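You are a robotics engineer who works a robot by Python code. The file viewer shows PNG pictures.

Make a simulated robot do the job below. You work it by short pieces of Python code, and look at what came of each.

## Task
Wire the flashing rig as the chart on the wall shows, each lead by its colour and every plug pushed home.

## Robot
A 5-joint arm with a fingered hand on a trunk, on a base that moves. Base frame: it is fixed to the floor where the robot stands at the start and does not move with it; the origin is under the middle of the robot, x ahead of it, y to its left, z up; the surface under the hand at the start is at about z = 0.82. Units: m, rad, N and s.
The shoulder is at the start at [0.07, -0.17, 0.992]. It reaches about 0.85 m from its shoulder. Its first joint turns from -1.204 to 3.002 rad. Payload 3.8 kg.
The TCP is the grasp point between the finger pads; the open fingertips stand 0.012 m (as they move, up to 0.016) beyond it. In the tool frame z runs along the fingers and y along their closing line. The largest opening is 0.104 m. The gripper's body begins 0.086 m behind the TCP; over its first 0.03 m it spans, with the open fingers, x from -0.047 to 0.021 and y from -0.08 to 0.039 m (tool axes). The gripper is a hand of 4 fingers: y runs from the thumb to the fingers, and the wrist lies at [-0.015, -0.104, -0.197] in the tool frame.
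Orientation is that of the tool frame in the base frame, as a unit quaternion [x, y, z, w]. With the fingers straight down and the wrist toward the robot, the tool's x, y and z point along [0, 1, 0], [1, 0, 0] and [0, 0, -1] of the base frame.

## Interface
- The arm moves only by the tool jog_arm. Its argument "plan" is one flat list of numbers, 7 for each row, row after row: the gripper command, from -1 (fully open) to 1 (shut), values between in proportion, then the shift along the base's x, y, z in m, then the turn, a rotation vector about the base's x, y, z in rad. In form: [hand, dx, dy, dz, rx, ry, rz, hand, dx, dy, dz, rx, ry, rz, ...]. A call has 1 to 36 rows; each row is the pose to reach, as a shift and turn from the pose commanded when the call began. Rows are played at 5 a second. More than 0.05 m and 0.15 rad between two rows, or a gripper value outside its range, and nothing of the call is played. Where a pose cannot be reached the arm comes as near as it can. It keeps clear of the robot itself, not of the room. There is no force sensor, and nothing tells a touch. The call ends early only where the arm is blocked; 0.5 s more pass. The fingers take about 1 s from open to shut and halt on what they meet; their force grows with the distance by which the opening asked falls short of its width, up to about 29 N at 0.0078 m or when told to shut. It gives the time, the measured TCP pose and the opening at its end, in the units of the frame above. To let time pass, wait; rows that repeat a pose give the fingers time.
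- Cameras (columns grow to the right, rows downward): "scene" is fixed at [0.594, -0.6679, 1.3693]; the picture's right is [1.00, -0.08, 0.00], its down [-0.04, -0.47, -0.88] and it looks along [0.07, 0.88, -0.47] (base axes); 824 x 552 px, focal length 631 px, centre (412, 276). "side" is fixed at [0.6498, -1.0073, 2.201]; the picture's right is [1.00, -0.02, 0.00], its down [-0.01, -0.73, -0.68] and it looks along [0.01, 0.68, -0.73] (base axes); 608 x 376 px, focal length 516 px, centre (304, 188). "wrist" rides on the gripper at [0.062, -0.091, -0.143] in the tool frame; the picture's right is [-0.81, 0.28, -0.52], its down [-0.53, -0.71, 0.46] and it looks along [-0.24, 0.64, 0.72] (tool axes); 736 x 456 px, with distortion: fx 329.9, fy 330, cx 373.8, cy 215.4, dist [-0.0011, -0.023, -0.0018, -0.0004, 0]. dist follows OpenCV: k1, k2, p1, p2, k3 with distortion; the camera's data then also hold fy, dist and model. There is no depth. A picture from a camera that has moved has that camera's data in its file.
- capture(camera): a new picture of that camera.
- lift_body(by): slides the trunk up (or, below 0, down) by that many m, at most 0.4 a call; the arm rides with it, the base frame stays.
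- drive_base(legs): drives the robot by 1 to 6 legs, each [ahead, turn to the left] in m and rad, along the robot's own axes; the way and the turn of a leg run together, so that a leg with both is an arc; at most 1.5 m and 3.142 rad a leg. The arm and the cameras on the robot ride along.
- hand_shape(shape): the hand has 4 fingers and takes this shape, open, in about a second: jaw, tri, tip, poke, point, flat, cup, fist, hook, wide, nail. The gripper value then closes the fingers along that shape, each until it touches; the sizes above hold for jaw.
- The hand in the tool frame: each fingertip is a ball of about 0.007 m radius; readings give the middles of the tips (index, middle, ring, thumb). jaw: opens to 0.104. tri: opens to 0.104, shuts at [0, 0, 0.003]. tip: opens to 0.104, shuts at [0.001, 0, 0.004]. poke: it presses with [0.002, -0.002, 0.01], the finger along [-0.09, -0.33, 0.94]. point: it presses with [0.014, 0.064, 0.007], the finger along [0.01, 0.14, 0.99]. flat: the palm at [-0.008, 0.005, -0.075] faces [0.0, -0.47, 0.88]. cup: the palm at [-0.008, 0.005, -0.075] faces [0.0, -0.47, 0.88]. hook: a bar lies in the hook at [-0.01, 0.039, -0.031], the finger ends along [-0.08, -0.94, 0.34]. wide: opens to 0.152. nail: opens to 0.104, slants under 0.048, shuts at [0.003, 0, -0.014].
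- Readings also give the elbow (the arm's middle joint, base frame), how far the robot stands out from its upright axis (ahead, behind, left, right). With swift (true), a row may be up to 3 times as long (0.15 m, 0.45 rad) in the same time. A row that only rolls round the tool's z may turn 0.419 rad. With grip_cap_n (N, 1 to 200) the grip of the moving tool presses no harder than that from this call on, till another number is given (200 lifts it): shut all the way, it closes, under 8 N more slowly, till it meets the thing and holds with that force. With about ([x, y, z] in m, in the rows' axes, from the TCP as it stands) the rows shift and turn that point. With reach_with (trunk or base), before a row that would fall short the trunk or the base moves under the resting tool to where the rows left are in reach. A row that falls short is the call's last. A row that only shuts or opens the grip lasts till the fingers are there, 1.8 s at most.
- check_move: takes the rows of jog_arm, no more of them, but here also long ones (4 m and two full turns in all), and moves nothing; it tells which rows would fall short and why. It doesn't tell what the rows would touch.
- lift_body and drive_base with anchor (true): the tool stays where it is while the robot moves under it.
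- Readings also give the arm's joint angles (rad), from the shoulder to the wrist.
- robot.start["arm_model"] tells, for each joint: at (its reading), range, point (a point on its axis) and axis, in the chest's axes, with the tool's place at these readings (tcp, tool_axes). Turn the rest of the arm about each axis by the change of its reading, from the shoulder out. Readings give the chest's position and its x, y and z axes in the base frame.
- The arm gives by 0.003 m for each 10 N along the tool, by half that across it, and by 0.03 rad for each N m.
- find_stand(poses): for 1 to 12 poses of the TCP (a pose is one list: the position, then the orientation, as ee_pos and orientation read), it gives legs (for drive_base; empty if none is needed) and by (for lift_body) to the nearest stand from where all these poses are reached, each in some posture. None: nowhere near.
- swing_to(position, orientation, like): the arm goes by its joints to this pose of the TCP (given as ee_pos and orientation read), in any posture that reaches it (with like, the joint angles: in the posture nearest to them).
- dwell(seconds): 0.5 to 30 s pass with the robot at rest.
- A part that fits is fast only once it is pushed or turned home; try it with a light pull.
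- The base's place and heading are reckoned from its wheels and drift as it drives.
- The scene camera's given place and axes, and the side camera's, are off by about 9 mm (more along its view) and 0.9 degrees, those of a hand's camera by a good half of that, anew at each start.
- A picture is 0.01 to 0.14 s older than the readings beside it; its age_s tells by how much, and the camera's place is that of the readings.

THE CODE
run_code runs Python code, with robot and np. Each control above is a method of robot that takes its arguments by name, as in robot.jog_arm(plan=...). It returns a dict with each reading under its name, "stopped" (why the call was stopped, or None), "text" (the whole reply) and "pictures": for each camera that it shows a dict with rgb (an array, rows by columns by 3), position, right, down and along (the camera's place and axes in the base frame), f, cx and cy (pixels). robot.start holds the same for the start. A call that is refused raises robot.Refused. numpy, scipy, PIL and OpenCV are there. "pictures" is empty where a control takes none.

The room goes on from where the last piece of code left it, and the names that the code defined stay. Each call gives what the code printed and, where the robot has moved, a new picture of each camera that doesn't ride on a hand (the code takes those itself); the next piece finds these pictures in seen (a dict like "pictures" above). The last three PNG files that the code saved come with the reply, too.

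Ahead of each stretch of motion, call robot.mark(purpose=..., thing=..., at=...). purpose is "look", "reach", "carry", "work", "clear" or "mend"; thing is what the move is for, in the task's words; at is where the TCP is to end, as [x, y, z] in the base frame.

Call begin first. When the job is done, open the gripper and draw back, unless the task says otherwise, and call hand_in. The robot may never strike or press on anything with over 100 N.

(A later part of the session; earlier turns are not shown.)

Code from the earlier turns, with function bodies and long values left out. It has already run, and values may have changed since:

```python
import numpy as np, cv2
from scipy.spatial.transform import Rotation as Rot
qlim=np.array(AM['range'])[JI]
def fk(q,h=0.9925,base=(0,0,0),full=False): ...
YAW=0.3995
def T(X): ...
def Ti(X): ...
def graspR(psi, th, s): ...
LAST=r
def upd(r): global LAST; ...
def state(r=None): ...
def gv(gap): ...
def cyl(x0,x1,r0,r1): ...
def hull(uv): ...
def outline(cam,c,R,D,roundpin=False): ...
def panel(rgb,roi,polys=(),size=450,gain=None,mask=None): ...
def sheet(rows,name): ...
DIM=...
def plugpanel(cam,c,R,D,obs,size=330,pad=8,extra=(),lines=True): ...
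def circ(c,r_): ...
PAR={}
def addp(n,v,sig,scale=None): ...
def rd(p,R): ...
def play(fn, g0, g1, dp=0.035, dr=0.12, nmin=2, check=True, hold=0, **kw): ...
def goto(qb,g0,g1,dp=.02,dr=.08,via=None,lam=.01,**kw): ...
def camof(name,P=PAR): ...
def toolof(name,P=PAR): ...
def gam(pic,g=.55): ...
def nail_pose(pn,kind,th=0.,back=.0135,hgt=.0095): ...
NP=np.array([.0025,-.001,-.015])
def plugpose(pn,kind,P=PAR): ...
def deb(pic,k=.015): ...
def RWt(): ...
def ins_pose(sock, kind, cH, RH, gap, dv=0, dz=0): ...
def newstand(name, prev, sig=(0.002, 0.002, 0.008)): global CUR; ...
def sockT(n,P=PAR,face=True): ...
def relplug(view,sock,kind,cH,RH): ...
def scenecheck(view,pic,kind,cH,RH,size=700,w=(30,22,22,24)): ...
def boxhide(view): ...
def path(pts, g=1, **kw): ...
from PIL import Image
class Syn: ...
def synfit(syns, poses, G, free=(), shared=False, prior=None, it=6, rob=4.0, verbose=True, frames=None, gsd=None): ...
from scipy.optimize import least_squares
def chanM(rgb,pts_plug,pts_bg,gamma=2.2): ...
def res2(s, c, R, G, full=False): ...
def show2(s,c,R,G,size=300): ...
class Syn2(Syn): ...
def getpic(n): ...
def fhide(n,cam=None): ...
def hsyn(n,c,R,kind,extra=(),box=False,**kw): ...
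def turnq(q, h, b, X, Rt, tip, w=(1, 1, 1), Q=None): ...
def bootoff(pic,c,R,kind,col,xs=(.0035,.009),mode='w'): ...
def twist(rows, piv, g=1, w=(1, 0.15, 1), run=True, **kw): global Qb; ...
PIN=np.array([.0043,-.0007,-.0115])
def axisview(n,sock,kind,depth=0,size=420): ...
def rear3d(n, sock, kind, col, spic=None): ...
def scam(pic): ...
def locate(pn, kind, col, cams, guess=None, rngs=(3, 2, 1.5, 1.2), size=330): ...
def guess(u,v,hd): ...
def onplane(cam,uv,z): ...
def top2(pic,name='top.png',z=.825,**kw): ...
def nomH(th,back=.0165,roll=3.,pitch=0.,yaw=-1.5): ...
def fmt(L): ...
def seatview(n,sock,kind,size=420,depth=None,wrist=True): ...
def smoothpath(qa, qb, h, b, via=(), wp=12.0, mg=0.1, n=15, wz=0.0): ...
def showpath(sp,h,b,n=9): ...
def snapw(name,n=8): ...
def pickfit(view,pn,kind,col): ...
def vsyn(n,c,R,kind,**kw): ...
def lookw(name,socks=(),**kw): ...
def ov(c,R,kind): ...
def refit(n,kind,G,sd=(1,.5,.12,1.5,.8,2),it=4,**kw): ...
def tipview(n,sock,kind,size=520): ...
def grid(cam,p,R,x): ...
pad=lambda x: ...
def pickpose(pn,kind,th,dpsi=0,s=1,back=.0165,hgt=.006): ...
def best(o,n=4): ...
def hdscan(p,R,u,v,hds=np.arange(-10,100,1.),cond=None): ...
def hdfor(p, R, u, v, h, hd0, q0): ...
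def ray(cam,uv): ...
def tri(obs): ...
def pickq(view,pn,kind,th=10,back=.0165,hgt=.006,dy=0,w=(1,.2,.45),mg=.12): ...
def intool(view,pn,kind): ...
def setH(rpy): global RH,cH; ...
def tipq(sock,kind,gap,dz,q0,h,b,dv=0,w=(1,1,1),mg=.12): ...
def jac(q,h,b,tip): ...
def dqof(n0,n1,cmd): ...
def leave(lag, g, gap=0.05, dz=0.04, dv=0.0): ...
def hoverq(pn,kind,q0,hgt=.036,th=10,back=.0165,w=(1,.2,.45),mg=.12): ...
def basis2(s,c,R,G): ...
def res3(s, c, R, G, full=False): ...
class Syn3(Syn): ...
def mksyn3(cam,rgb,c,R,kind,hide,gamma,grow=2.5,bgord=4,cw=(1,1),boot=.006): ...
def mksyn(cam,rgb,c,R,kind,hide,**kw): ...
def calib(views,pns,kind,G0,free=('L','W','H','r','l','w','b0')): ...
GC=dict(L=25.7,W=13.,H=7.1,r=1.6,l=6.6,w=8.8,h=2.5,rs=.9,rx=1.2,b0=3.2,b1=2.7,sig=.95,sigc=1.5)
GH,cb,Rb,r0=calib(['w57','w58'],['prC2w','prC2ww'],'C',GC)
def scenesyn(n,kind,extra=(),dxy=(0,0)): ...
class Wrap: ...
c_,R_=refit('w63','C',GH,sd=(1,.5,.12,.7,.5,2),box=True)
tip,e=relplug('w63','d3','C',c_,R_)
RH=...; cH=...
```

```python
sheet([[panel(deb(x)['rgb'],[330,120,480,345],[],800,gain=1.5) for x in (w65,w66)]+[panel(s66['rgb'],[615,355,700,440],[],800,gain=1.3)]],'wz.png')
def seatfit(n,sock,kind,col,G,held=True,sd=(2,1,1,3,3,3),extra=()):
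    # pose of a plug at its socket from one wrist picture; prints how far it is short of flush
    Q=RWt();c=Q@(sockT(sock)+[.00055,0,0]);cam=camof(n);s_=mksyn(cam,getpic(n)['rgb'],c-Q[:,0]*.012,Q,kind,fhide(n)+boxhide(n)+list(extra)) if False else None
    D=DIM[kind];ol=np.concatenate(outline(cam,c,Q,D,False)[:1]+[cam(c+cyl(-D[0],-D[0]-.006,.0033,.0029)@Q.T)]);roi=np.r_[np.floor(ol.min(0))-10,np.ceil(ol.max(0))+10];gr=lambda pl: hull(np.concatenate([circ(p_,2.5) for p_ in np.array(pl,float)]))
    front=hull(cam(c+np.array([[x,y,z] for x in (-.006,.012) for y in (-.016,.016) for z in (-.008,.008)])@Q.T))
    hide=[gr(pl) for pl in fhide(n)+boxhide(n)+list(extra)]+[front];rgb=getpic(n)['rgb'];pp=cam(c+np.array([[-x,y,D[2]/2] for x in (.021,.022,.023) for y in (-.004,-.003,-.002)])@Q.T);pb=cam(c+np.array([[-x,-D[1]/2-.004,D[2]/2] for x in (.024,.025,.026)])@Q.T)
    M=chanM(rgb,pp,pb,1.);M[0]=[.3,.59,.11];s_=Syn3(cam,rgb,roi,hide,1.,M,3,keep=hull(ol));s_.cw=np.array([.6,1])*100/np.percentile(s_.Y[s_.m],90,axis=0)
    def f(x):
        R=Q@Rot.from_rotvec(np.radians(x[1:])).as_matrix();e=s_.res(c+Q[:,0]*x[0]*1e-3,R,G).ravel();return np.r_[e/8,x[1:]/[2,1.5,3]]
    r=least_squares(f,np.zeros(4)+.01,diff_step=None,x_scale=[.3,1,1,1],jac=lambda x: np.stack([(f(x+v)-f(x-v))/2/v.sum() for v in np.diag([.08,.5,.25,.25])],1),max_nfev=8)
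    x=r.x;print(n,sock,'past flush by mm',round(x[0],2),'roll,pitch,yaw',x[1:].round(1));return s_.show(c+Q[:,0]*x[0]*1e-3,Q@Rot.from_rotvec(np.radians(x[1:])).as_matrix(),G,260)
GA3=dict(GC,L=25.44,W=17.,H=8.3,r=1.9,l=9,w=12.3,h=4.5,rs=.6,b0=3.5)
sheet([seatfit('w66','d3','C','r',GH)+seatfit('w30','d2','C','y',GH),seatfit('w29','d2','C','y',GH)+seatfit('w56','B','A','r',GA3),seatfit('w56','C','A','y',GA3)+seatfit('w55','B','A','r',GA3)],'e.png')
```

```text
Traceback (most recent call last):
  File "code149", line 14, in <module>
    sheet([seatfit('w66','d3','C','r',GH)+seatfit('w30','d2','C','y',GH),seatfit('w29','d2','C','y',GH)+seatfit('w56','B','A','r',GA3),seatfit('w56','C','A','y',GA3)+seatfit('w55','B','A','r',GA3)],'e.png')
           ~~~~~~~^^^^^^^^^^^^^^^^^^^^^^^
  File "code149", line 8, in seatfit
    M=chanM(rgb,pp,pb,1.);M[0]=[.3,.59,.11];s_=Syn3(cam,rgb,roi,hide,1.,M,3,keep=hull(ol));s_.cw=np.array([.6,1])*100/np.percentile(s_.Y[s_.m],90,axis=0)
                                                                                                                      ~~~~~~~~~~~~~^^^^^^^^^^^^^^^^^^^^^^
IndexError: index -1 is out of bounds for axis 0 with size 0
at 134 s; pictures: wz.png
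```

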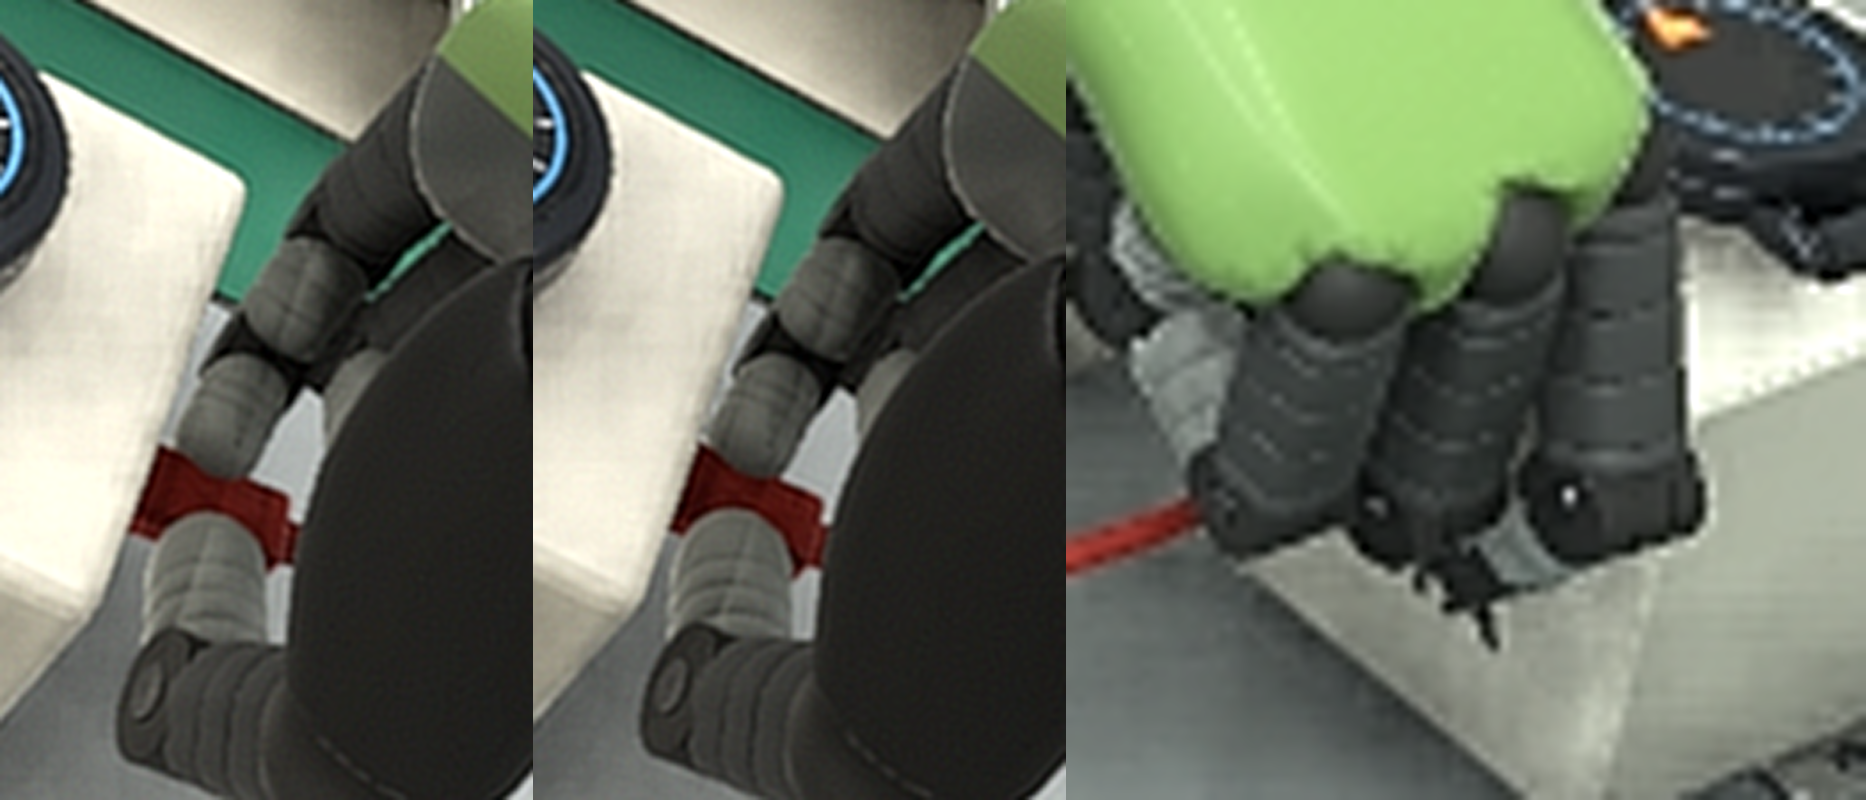

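```python
def seatfit(n,sock,kind,G,extra=(),fx=-.011):
    Q=RWt();c=Q@(sockT(sock)+[.00055,0,0]);cam=camof(n);D=DIM[kind];ol=np.concatenate(outline(cam,c,Q,D,kind=='K')[:1]+[cam(c+cyl(-D[0],-D[0]-.005,.0033,.0029)@Q.T)]);roi=np.r_[np.floor(ol.min(0))-10,np.ceil(ol.max(0))+10];gr=lambda pl: hull(np.concatenate([circ(p_,2.5) for p_ in np.array(pl,float)]))
    front=hull(cam(c+np.array([[x,y,z] for x in (fx,.012) for y in (-.018,.018) for z in (-.004,.004)])@Q.T))
    hide=[gr(pl) for pl in fhide(n)+list(extra)]+[front];rgb=getpic(n)['rgb'];pp=cam(c+np.array([[-x,y,D[2]/2] for x in (.020,.021,.022) for y in (-.004,-.003,-.002)])@Q.T);pb=cam(c+np.array([[-x,-D[1]/2-.004,D[2]/2] for x in (.024,.025,.026)])@Q.T)
    M=chanM(rgb,pp,pb,1.);M[0]=[.3,.59,.11];s_=Syn3(cam,rgb,roi,hide,1.,M,3,keep=hull(ol));s_.cw=np.array([.6,1])*100/np.percentile(s_.Y[s_.m],90,axis=0)
    def f(x):
        R=Q@Rot.from_rotvec(np.radians(x[1:])).as_matrix();e=s_.res(c+Q[:,0]*x[0]*1e-3,R,G).ravel();return np.r_[e/8,x[1:]/[2,1.,3]]
    x=np.zeros(4)
    for _ in range(5): J=np.stack([(f(x+v)-f(x-v))/2/v.sum() for v in np.diag([.08,.5,.25,.25])],1);x=x-np.linalg.lstsq(J,f(x),rcond=None)[0]
    print(n,sock,'past flush by mm',round(x[0],2),'roll,pitch,yaw',x[1:].round(1));return s_.show(c+Q[:,0]*x[0]*1e-3,Q@Rot.from_rotvec(np.radians(x[1:])).as_matrix(),G,220)
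sheet([seatfit('w66','d3','C',GH)+seatfit('w65','d3','C',GH),seatfit('w30','d2','C',GH)+seatfit('w56','B','A',GA3),seatfit('w56','C','A',GA3)+seatfit('w55','B','A',GA3)],'e.png')
```

```text
w66 d3 past flush by mm -0.9 roll,pitch,yaw [-0.4  0.2  2. ]
w65 d3 past flush by mm -2.38 roll,pitch,yaw [-0.1  0.3  5.6]
w30 d2 past flush by mm -0.45 roll,pitch,yaw [-0.1  3.1 -2.1]
w56 B past flush by mm -0.77 roll,pitch,yaw [-0.   0.9  0.6]
w56 C past flush by mm -0.92 roll,pitch,yaw [ 1.2 -0.4  1.2]
w55 B past flush by mm -0.73 roll,pitch,yaw [1.5 0.1 1.2]
at 134 s; pictures: e.png
```

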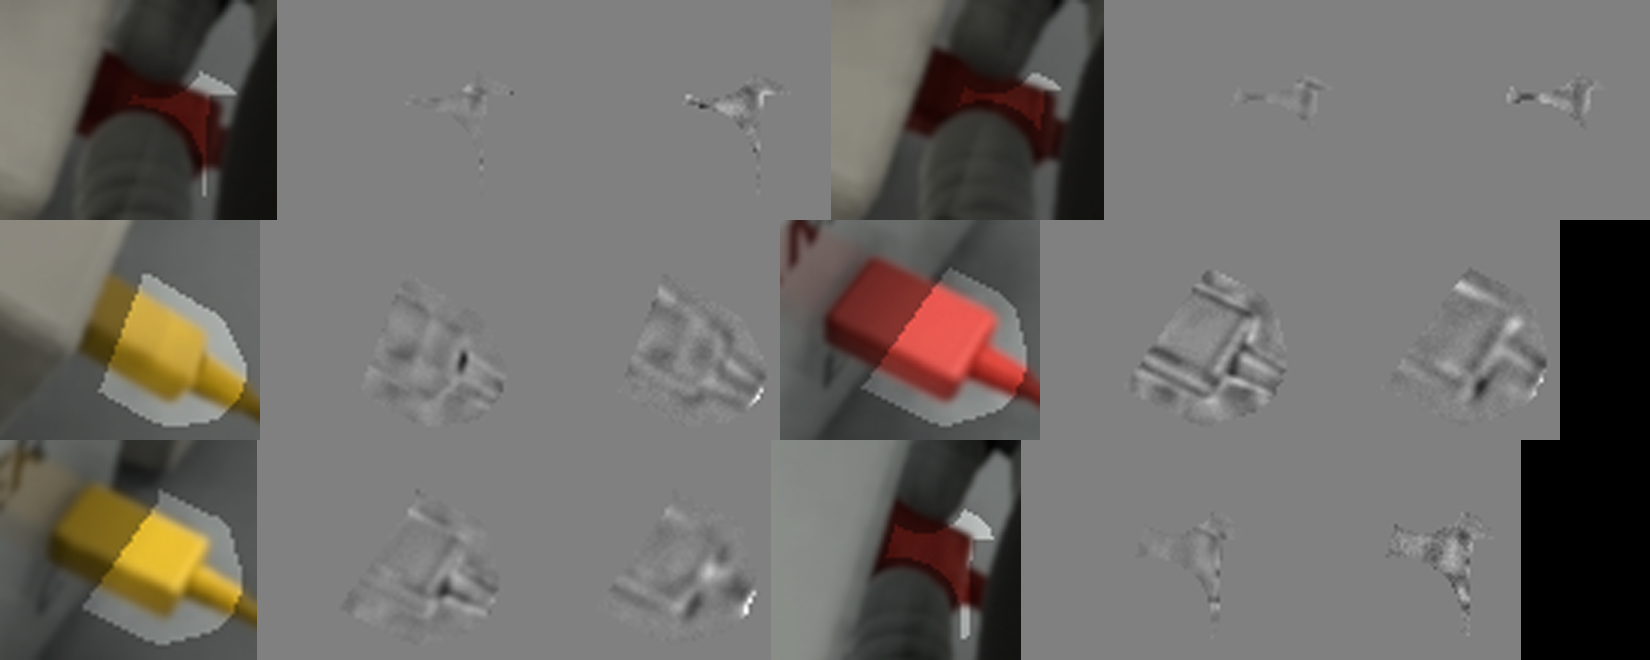

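```python
path([(.6,.4,.1),(1.2,.8,.2)])
lookw('w67',stand=False,rngs=(4,2.5,1.2));relplug('w67','d3','C',cH,RH);print(LAST['finger_gap'],LAST['fingertips'][0],LAST['fingertips'][3])
seatfit('w67','d3','C',GH);sheet([seatview('w66','d3','C'),seatview('w67','d3','C')],'e.png')
```

```text
w67 drift [-0.8 -1.   0.6] noise [-0.   0.3 -0.5 -3.8 -0.4 -0.9] edges 186 0.23 {}
w67 tip - socket (u,v,z) mm [10.15  1.08 -1.43] roll,pitch,yaw [ 5.3  0.6 -0.8]
0.0069 [0.0028, 0.0102, -0.0141] [0.0026, -0.0124, -0.0155]
w67 d3 past flush by mm -0.23 roll,pitch,yaw [ 2.  -0.   0.2]
at 134 s; pictures: scene, side, e.png
```

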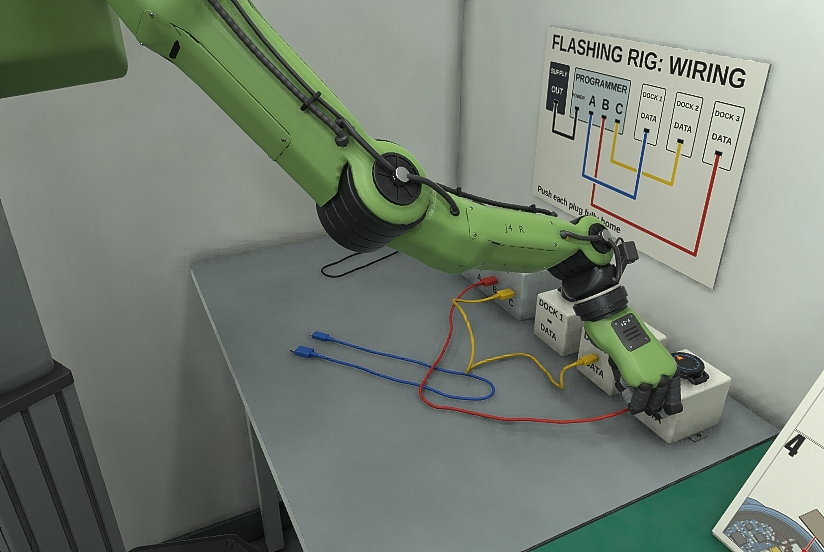

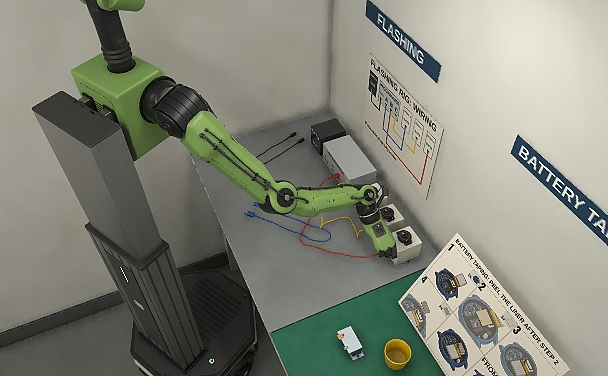

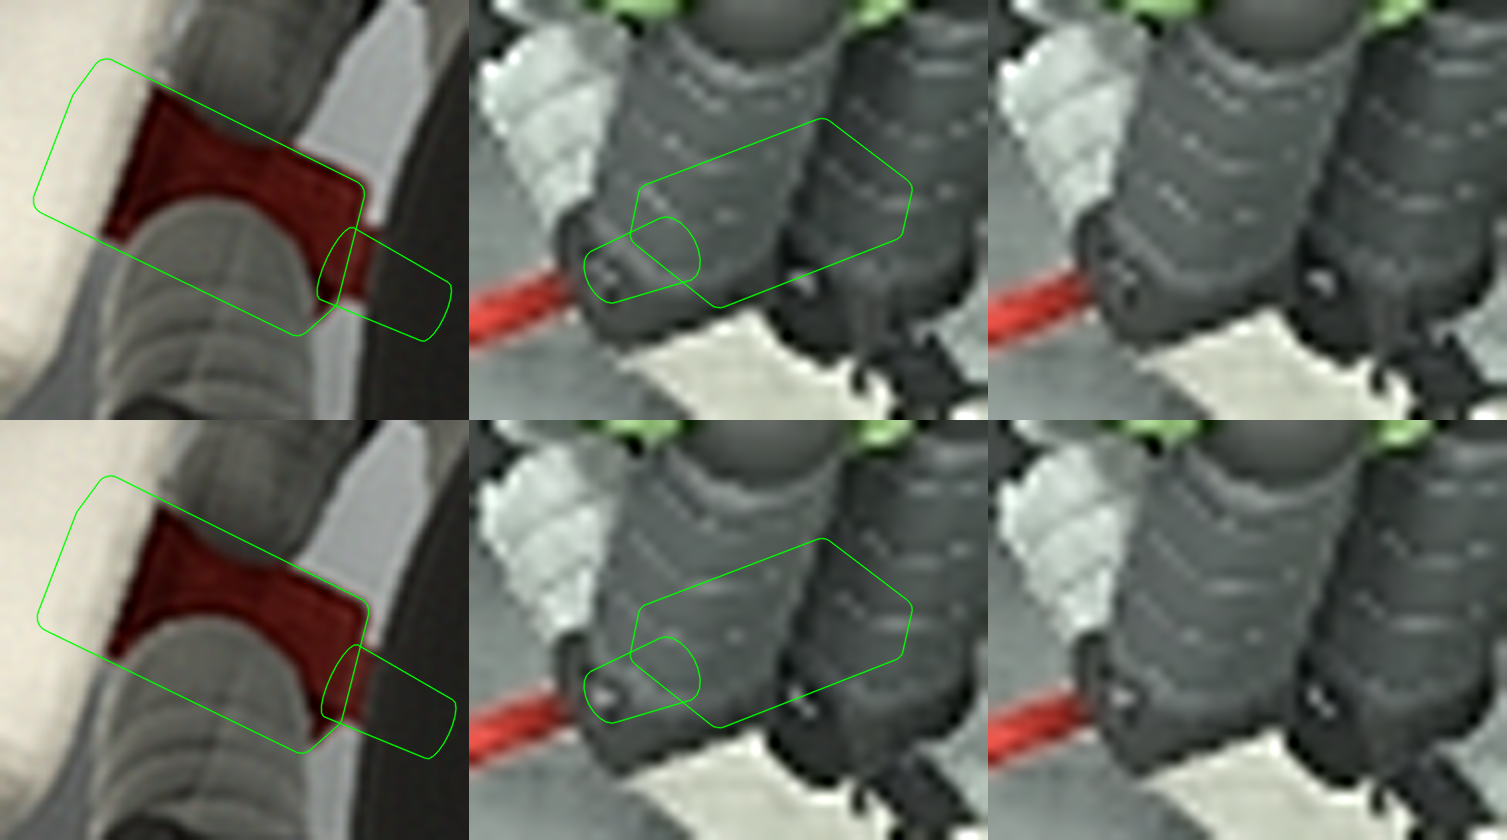

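```python
robot.mark(purpose='clear',thing='red small plug in dock 3',at=[float(v) for v in (np.array(LAST['ee_pos'])+Ti([-.06,0,.04])).round(3)])
go=gv(.0245);leave(6.8,go,gap=.06,dz=.04)
lookw('w68',stand=False);seatfit('w68','d3','C',GH)
for pn,kind in (('pbA','A'),('pbC','C')): addp(pn+'2',PAR[pn].copy(),[.01,.01,.2]);locate(pn+'2',kind,'b',[(scam(s68),[],True)],rngs=(3,2,1.2))
sheet([seatview('w68','d3','C'),seatview('w68','d2','C',wrist=False)],'e.png');top2(s68)
q,h,b=state();ub=T(np.r_[b[:2],0]);hd,qq,e=hdfor(*rd(*pickpose('pbA2','A',10)),ub[0],ub[1],h,52,np.array([-.9,.43,1.9,-.3,.7]));print(hd,qq,e)
```

```text
every row is in reach
fingertips at the last pose, as now bent (base frame): [[0 [-0.09  0.77  1.36 -1.5   2.1 ] 7.5
stopped None 0.026
w68 drift [-0.8 -1.   0.6] noise [ 0.6  0.6  0.1 -2.  -1.1 -0.5] edges 142 0.25 {}
w68 d3 past flush by mm -0.68 roll,pitch,yaw [ 1.1  0.2 -0.5]
pbA2 middle [ 0.4939 -0.0581  0.8257] heading 131.2 rms 0.09
pbC2 middle [ 0.5306 -0.0279  0.8252] heading 128.7 rms 0.05
52.833408023057295 [-0.9362  0.4337  1.9007 -0.2957  0.7002] 4.2232883856740955e-11
at 137 s; pictures: scene, side, e.png, top.png
```

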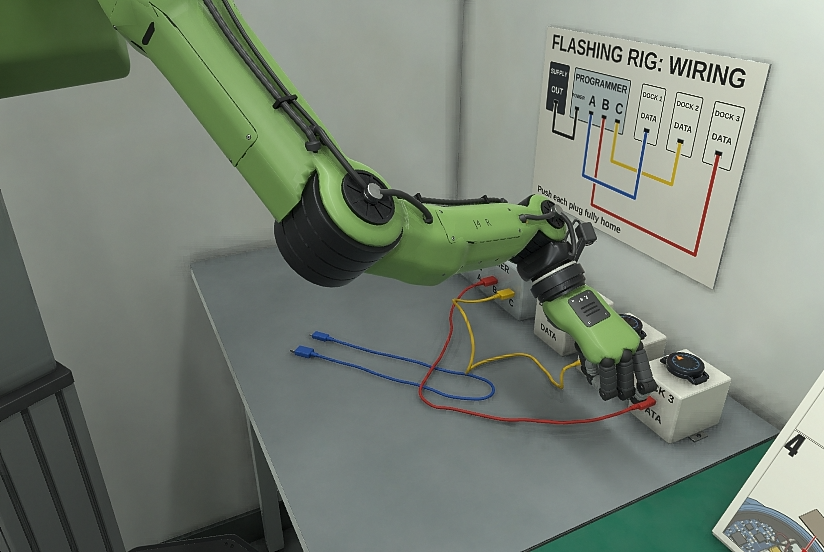

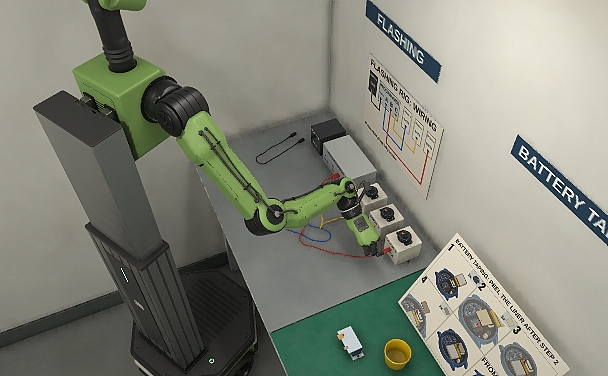

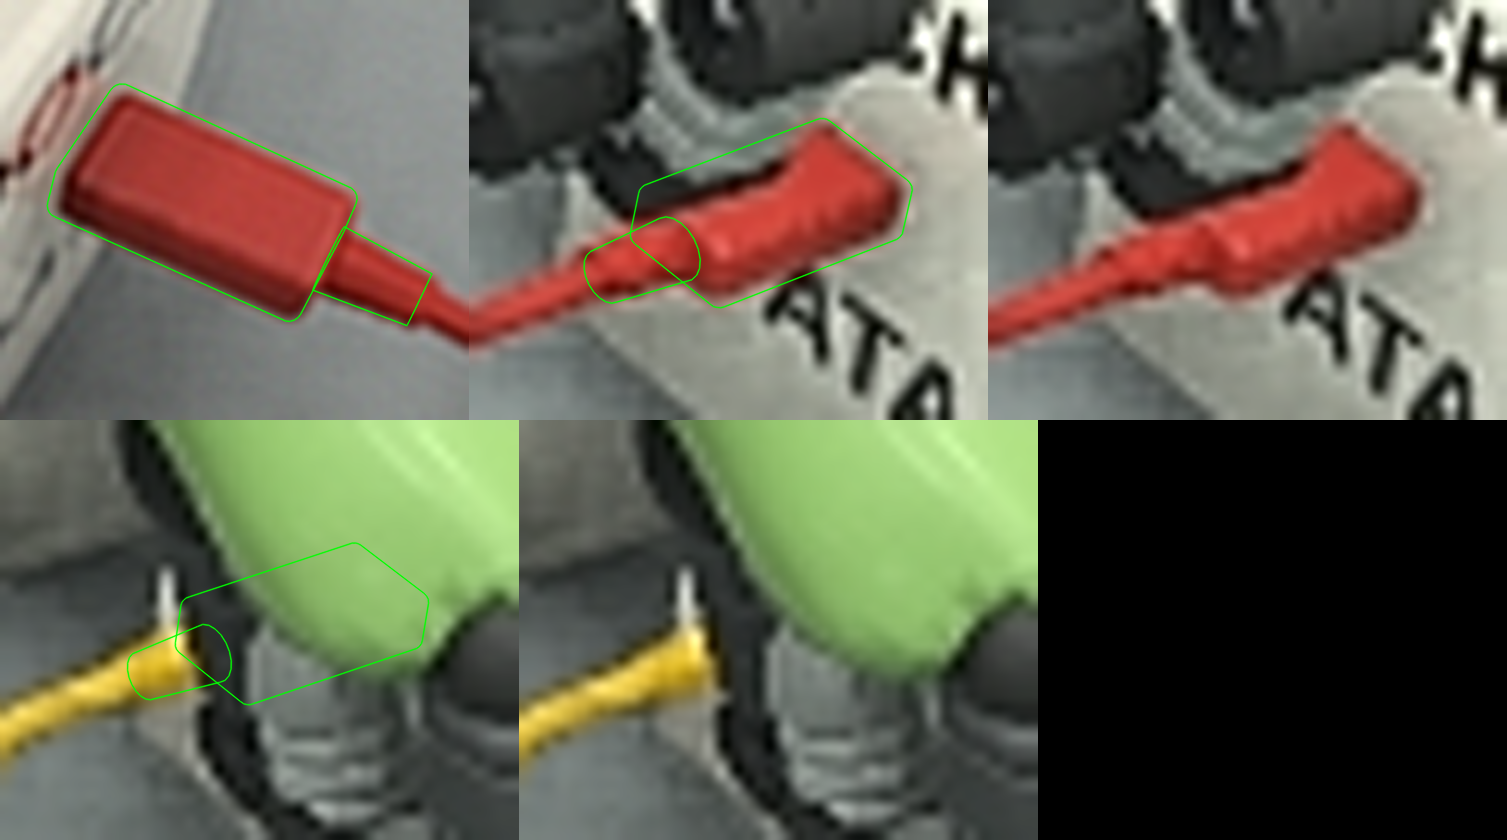

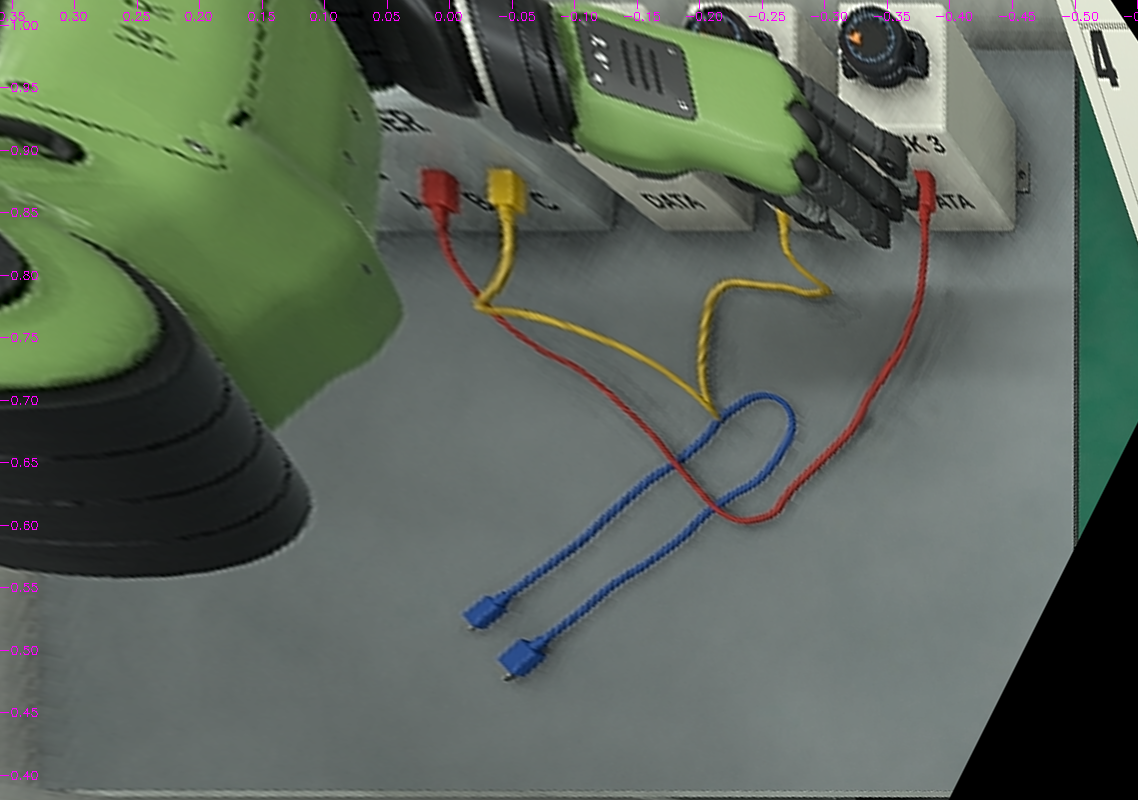

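```python
def hoverq(pn,kind,q0,hgt=.036,th=10,back=.0165,w=(1,.2,.45),mg=.12,b=None,dy=0):
    q,h,b_=state();b=b_ if b is None else b;p,R=nail_pose(pn,kind,np.radians(th),back,hgt);X=p+R@NP+R[:,1]*dy;Rp=R@graspR(0,np.radians(th),1).T
    def f(q_):
        pp,RR=fk(q_,h,b);return np.r_[(pp+RR@NP-X)*300,Rp.T@Rot.from_matrix(RR@R.T).as_rotvec()*w,3*np.maximum(0,mg-np.minimum(q_-qlim[:,0],qlim[:,1]-q_))]
    r=least_squares(f,q0,xtol=1e-12,ftol=1e-13);e=np.degrees(r.fun[3:6]/w);print('q',r.x.round(2),'roll, lean, yaw',(e*[1,-1,1]+[0,th,0]).round(1));return r.x
b2=np.r_[b[:2],np.radians(hd)+YAW];qg=hoverq('pbA2','A',qq,b=b2);pa,pb=fk(q,h,b)[0],fk(qg,h,b)[0]
sp=smoothpath(q,qg,h,b,[(pa+pb)/2+[0,0,.04]]);showpath(sp,h,b,7);showpath(lambda _: qg,h,b2,1)
p,R=pickpose('pbA2','A',10);robot.mark(purpose='reach',thing='blue wide plug',at=[float(v) for v in p.round(3)])
play(lambda t: fk(sp(t),h,b),go,go,dp=.035,dr=.125)
r=upd(robot.drive_base(legs=[[0,float(b2[2]-state()[2][2])]]));print(r['stopped']);newstand('st9','st8',(.003,.003,.008));q,h,b=state();print(q,h,T(np.r_[b[:2],0]),np.degrees(b[2]-YAW),T(np.array(LAST['ee_pos'])))
snapw('w69');Image.fromarray(w69['rgb']).save('w.png')
cam=camof('w69');sheet([[plugpanel(cam,*plugpose(pn,k),DIM[k],[],450,pad=25) for pn,k in (('pbA2','A'),('pbC2','C'))]],'e.png')
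```

```text
q [-1.    0.53  2.   -0.3   0.82] roll, lean, yaw [ 0.2 13.   0.7]
[-0.08  0.77  1.35 -1.5   2.08] [ 0.772 -0.413  0.895] z [ 0.19 -0.13 -0.97] hd 2 wrist [ 0.72 -0.28  1.07] cam [ 0.81 -0.3   1.03] elb [ 0.46 -0.35  1.15]
[-0.28  0.83  1.56 -1.37  1.86] [ 0.749 -0.397  0.897] z [ 0.12 -0.13 -0.98] hd 25 wrist [ 0.67 -0.28  1.07] cam [ 0.75 -0.27  1.03] elb [ 0.42 -0.39  1.17]
[-0.5   0.9   1.76 -1.24  1.64] [ 0.71  -0.367  0.897] z [ 0.04 -0.15 -0.99] hd 49 wrist [ 0.61 -0.28  1.08] cam [ 0.68 -0.24  1.02] elb [ 0.4  -0.42  1.2 ]
[-0.69  0.94  1.94 -1.08  1.42] [ 0.654 -0.325  0.89 ] z [-0.03 -0.16 -0.99] hd 73 wrist [ 0.56 -0.28  1.09] cam [ 0.59 -0.22  1.02] elb [ 0.37 -0.44  1.23]
[-0.84  0.92  2.05 -0.89  1.21] [ 0.587 -0.276  0.879] z [-0.09 -0.12 -0.99] hd 93 wrist [ 0.5  -0.27  1.09] cam [ 0.51 -0.2   1.02] elb [ 0.34 -0.45  1.24]
[-0.95  0.79  2.09 -0.63  1.01] [ 0.52  -0.229  0.865] z [-0.11  0.01 -0.99] hd 105 wrist [ 0.45 -0.27  1.07] cam [ 0.43 -0.19  1.02] elb [ 0.29 -0.45  1.24]
[-1.    0.53  2.   -0.3   0.82] [ 0.459 -0.184  0.842] z [-0.07  0.21 -0.97] hd 107 wrist [ 0.38 -0.27  1.03] cam [ 0.36 -0.18  1.  ] elb [ 0.21 -0.41  1.22]
[-1.    0.53  2.   -0.3   0.82] [ 0.497 -0.059  0.842] z [-0.15  0.17 -0.97] hd 132 wrist [ 0.46 -0.17  1.03] cam [ 0.41 -0.1   1.  ] elb [ 0.37 -0.37  1.22]
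20 rows; stopped None err mm (bench axes) [-0.0442 -1.1014 -0.4191] deg 0.29 gap 0.026 h 1.3996
None
[-1.005  0.539  1.995 -0.297  0.827] 1.3996 [ 0.1933 -0.0334  0.    ] 52.662769597857455 [ 0.4992 -0.0603  0.8429]
at 144 s; pictures: scene, side, w.png, e.png
```

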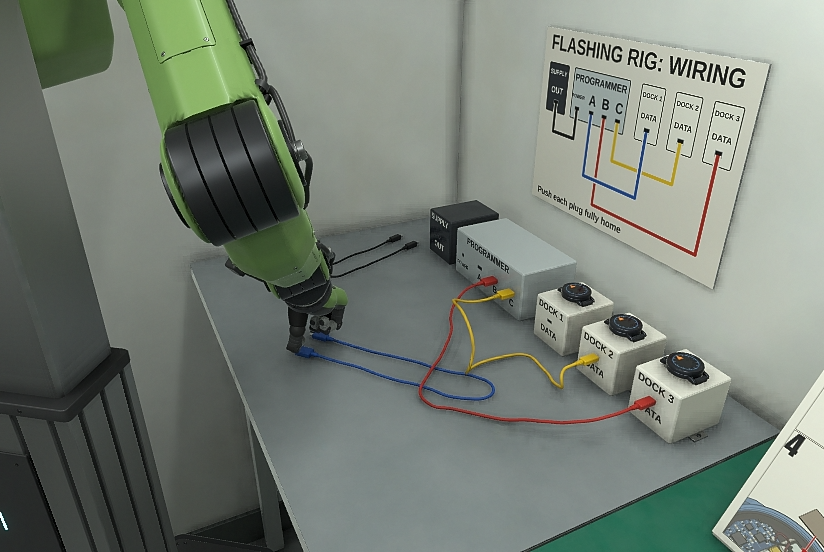

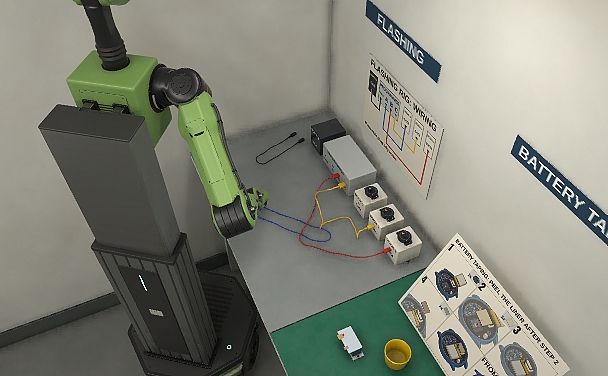

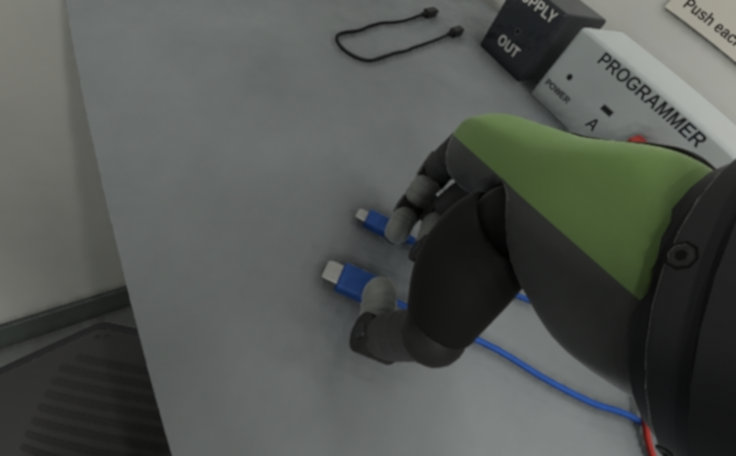

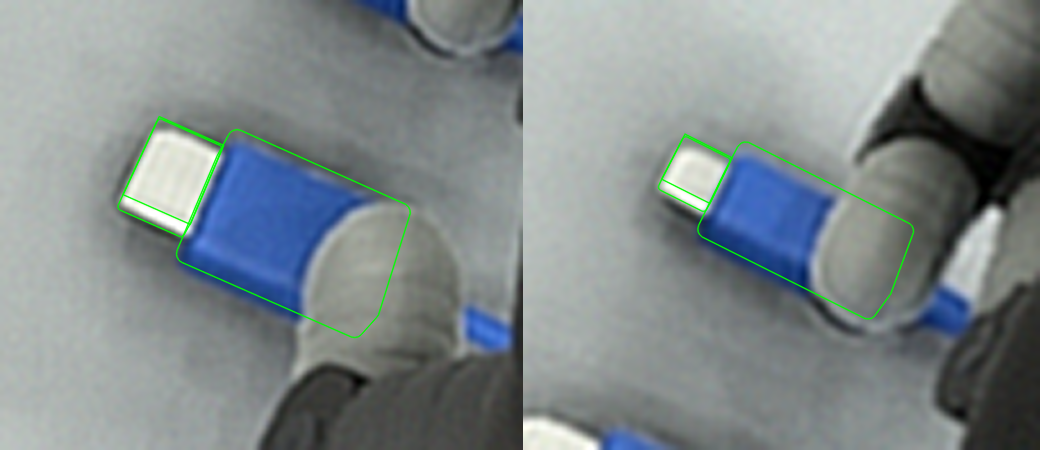

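```python
pn=pickfit('w69','pbA2','A','b');print(LAST['ee_pos'],fk(*state())[0],toolof('w69')[0])
qg=pickq('w69','pbA2w','A',dy=-.0028);goto(qg,go,go,dp=.009)
snapw('w70');print(LAST['ee_pos'],LAST['fingertips'][0],LAST['fingertips'][3]);pn+=pickfit('w70','pbA2w','A','b');cb,Rb=intool('w70','pbA2ww','A')
sheet([pn+[panel(deb(w70)['rgb'],[320,170,450,310],[],420)]],'e.png')
```

```text
pbA2w middle [ 0.4932 -0.0592  0.8257] heading 131.6 rms 0.22
[0.4833, 0.1386, 0.8429] [0.4826 0.1378 0.8426] [0.4819 0.1381 0.8427]
q [-0.94  0.43  1.9  -0.29  0.69] roll, lean, yaw [-0.   9.9 -0. ] tcp z 0.8122
6 rows; stopped None err mm (bench axes) [1.2966 0.6016 0.9864] deg 0.35 gap 0.0261 h 1.3997
[0.4813, 0.1351, 0.8132] [0.0029, 0.0198, -0.0129] [0.002, -0.02, -0.0157]
pbA2ww middle [ 0.493  -0.0599  0.8257] heading 131.0 rms 0.28
plug in tool: mid [  5.47   1.5  -11.83] rpy [ 0.1 10.2 -0.4]
at 146 s; pictures: scene, side, e.png
```

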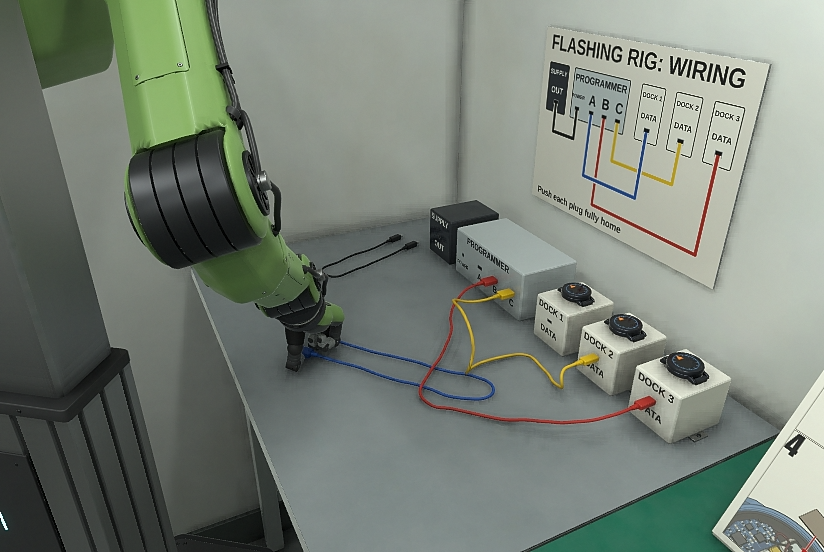

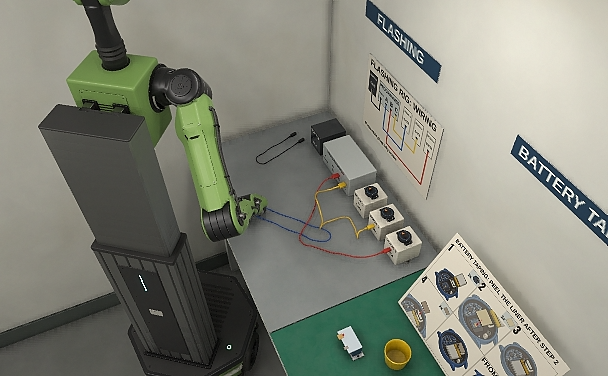

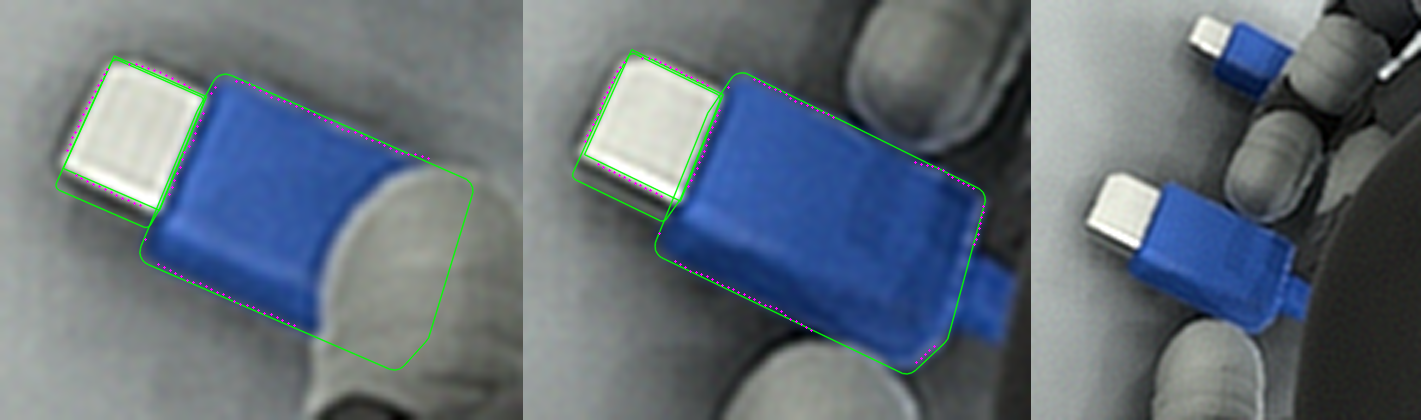

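```python
r=upd(robot.jog_arm(plan=[1,0,0,0,0,0,0],grip_cap_n=5));print(r['finger_gap'],r['fingertips'][0],r['fingertips'][3])
robot.mark(purpose='carry',thing='blue wide plug to socket A',at=[float(v) for v in (RWt()@(sockT('A')+[-.028,0,-.012])).round(3)])
KIND,COL='A','b';cH,RH=cb,Rb
twist([(0,0,6,0,0,0),(0,0,13,0,0,0),(0,0,21,0,0,0)],PIN,w=(1,1,1),grip_cap_n=26)
snapw('w71')
GH,cb,Rb,r0=calib(['w69','w70'],['pbA2w','pbA2ww'],'A',GA3)
cam=camof('w71');ex=[hull(np.concatenate(outline(cam,*plugpose('pbC2','C'),DIM['C'],False)))]
c0,R0=cb+[0,-.0027,0],Rb
s_=hsyn('w71',c0,R0,'A',extra=ex);o_,_=synfit([s_],[(c0,R0)],GH,prior=([0,0,.35,3.5,0,0],[3,1.5,.3,3,3,5]),it=6);cH,RH=o_[0]
sheet([[panel(gam(deb(x),.7),[330,210,420,300],ov(cH,RH,'A') if x is w71 else [],480) for x in (w70,w71)]+scenecheck('w71',s71,'A',cH,RH,480,(26,26,26,22))[:1],s_.show(cH,RH,GH,330)],'e.png')
```

```text
0.0149 [0.0026, 0.0128, -0.0145] [0.0026, -0.0172, -0.0155]
last row: turn [-0.1  1.1  0.7] q [-0.99  0.5   1.99 -0.33  0.76] margin 0.16
stopped None gap 0.0114 [0.0038, 0.0133, -0.0126] [0.003, -0.0152, -0.015]
mid [477.49 137.22 825.76] tip [457.74 146.92 825.76] rpy [  40.7 -175.3   -0. ] sd [0.04 0.05 0.   0.   0.   0.13] rms 0.97
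mid [477.54 136.55 825.76] tip [457.84 146.34 825.76] rpy [  41.1 -175.2   -0. ] sd [0.04 0.04 0.   0.   0.   0.13] rms 1.51
{'L': (np.float64(25.43), np.float64(0.08)), 'W': (np.float64(17.09), np.float64(0.12)), 'H': (np.float64(7.89), np.float64(0.18)), 'r': (np.float64(1.76), np.float64(0.09)), 'l': (np.float64(9.24), np.float64(0.08)), 'w': (np.float64(12.76), np.float64(0.08)), 'b0': (np.float64(3.61), np.float64(0.13))}
on bench, in tool [  5.4    1.5  -11.84] [ 0.1 10.2 -0.7]
mid [  6.49  -1.6  -11.82] tip [28.36 -0.79 -7.88] rpy [ 3.1 10.1 -2.4] sd [0.07 0.11 0.16 0.41 0.32 0.21] rms 1.58
at 148 s; pictures: scene, side, e.png
```

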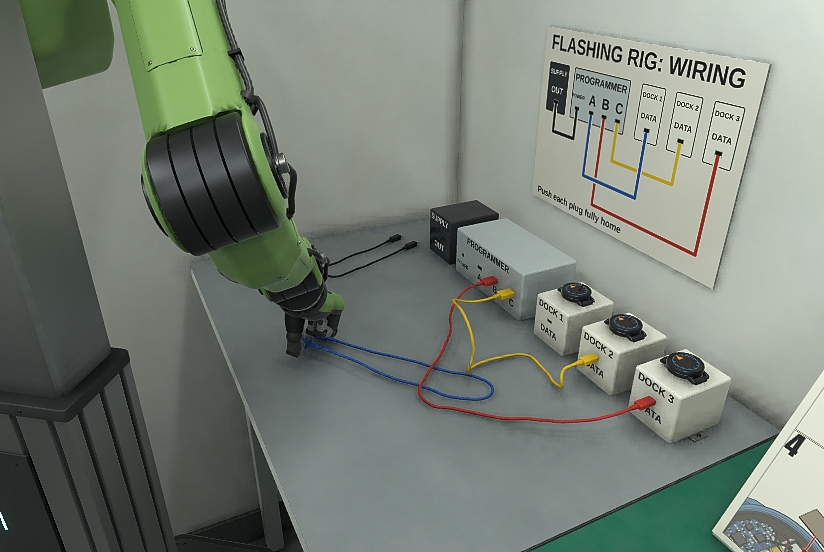

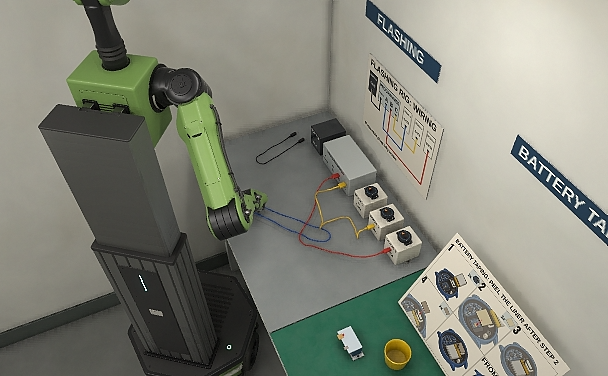

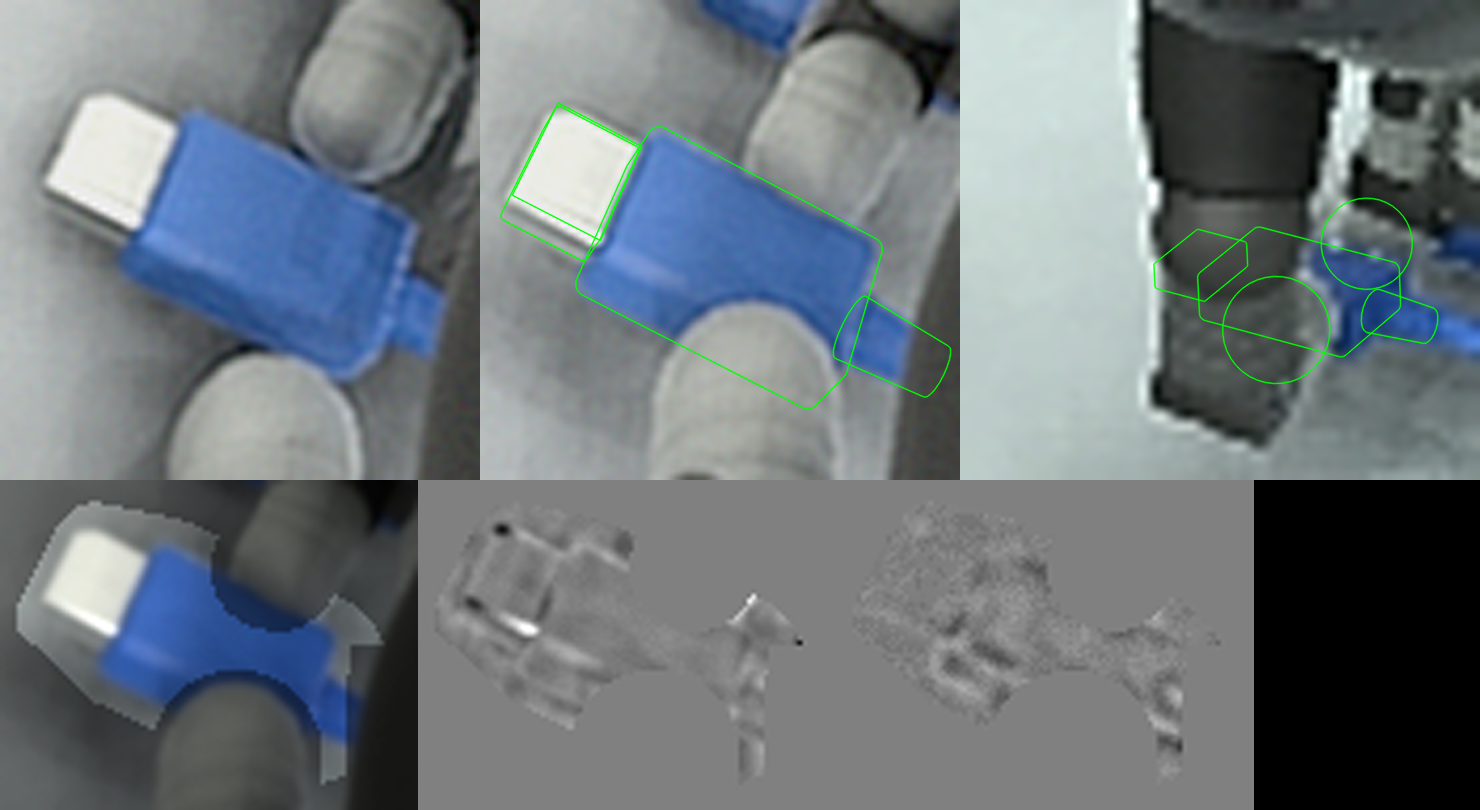

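```python
setH((3.8,10.1,-2.0));q,h,b=state();ub=T(np.r_[b[:2],0])
hd,qi,e=hdfor(*rd(*ins_pose('A','A',cH,RH,-.001)),ub[0],ub[1],h,62,np.array([.14,.58,1.13,-1.8,2.47]));print(hd,qi,e)
r=upd(robot.drive_base(legs=[[0,float(np.radians(hd)+YAW-b[2])]]));print(r['stopped']);newstand('st10','st9',(.003,.003,.008));q,h,b=state();print(q,h,T(np.r_[b[:2],0]),np.degrees(b[2]-YAW),T(np.array(LAST['ee_pos'])))
qp=tipq('A','A',.055,.022,qi,h,b);tipq('A','A',-.001,0,qi,h,b);pa,pb=fk(q,h,b)[0],fk(qp,h,b)[0]
sp=smoothpath(q,qp,h,b,[pa+[0,0,.06],pb+Ti([-.07,.01,.015])]);showpath(sp,h,b,7)
play(lambda t: fk(sp(t),h,b),1,1,dp=.025,dr=.11)
lookw('w72',['A'],rngs=(8,4,2,1.5));Image.fromarray(w72['rgb']).save('w.png');print(LAST['finger_gap'],LAST['fingertips'][0],LAST['fingertips'][3])
s_=hsyn('w72',cH,RH,'A');o_,_=synfit([s_],[(cH,RH)],GH,prior=([0,0,.15,0,0,0],[1,.7,.15,1.5,1,3]),it=6);c_,R_=o_[0]
sheet([s_.show(c_,R_,GH,380),scenecheck('w72',s72,'A',c_,R_,420,(34,22,22,24))],'syn.png')
```

```text
61.709077396538675 [ 0.1173  0.5818  1.1721 -1.7927  2.4509] 3.2085445411667024e-12
None
[-0.99   0.494  1.986 -0.333  0.752] 1.3995 [ 0.1948 -0.0331  0.    ] 61.774298080419435 [ 0.4957 -0.0149  0.8332]
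gap 0.055 q [-0.12  0.58  1.58 -1.89  2.58] turn [ 2.7 -4.9  4.1]
gap -0.001 q [ 0.11  0.58  1.18 -1.8   2.45] turn [-0.1 -0.1  0. ]
[-0.99  0.49  1.99 -0.33  0.75] [ 0.496 -0.015  0.834] z [-0.15  0.1  -0.98] hd 141 wrist [ 0.47 -0.13  1.03] cam [ 0.41 -0.06  0.99] elb [ 0.41 -0.33  1.21]
[-0.99  0.65  2.15 -0.67  1.05] [ 0.523 -0.013  0.866] z [-0.21  0.02 -0.98] hd 130 wrist [ 0.5  -0.1   1.07] cam [ 0.45 -0.03  1.03] elb [ 0.46 -0.33  1.23]
[-0.88  0.73  2.17 -0.97  1.35] [ 0.579 -0.008  0.876] z [-0.19 -0.   -0.98] hd 112 wrist [ 0.53 -0.06  1.09] cam [0.5  0.01 1.04] elb [ 0.49 -0.31  1.22]
[-0.71  0.75  2.09 -1.23  1.65] [ 0.651 -0.004  0.879] z [-0.1   0.04 -0.99] hd 89 wrist [ 0.57 -0.02  1.08] cam [0.58 0.05 1.03] elb [ 0.52 -0.28  1.19]
[-0.51  0.72  1.94 -1.46  1.96] [ 0.714 -0.005  0.879] z [ 0.03  0.09 -1.  ] hd 61 wrist [0.61 0.01 1.08] cam [0.66 0.08 1.03] elb [ 0.53 -0.25  1.16]
[-0.31  0.65  1.76 -1.68  2.27] [ 0.75  -0.007  0.875] z [ 0.16  0.09 -0.98] hd 33 wrist [0.65 0.05 1.07] cam [0.73 0.09 1.03] elb [ 0.53 -0.2   1.13]
[-0.12  0.58  1.58 -1.89  2.58] [ 0.758 -0.008  0.873] z [ 0.26 -0.   -0.97] hd 6 wrist [0.68 0.09 1.06] cam [0.77 0.09 1.02] elb [ 0.54 -0.14  1.11]
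25 rows; stopped None err mm (bench axes) [ 0.2471  0.0197 -1.5061] deg 0.25 gap 0.0112 h 1.4004
w72 drift [-1.2 -2.2  1.3] noise [-0.  -0.   0.1 -1.3 -0.5  0.2] edges 173 0.44 {'A': array([-0.32,  0.02])}
0.0112 [0.0038, 0.0133, -0.0126] [0.0016, -0.0149, -0.0146]
mid [  5.69  -1.74 -11.6 ] tip [27.49 -2.84 -7.34] rpy [ 5.6 11.2  2.3] sd [0.06 0.1  0.13 0.38 0.3  0.18] rms 1.91
at 154 s; pictures: scene, side, w.png, syn.png
```

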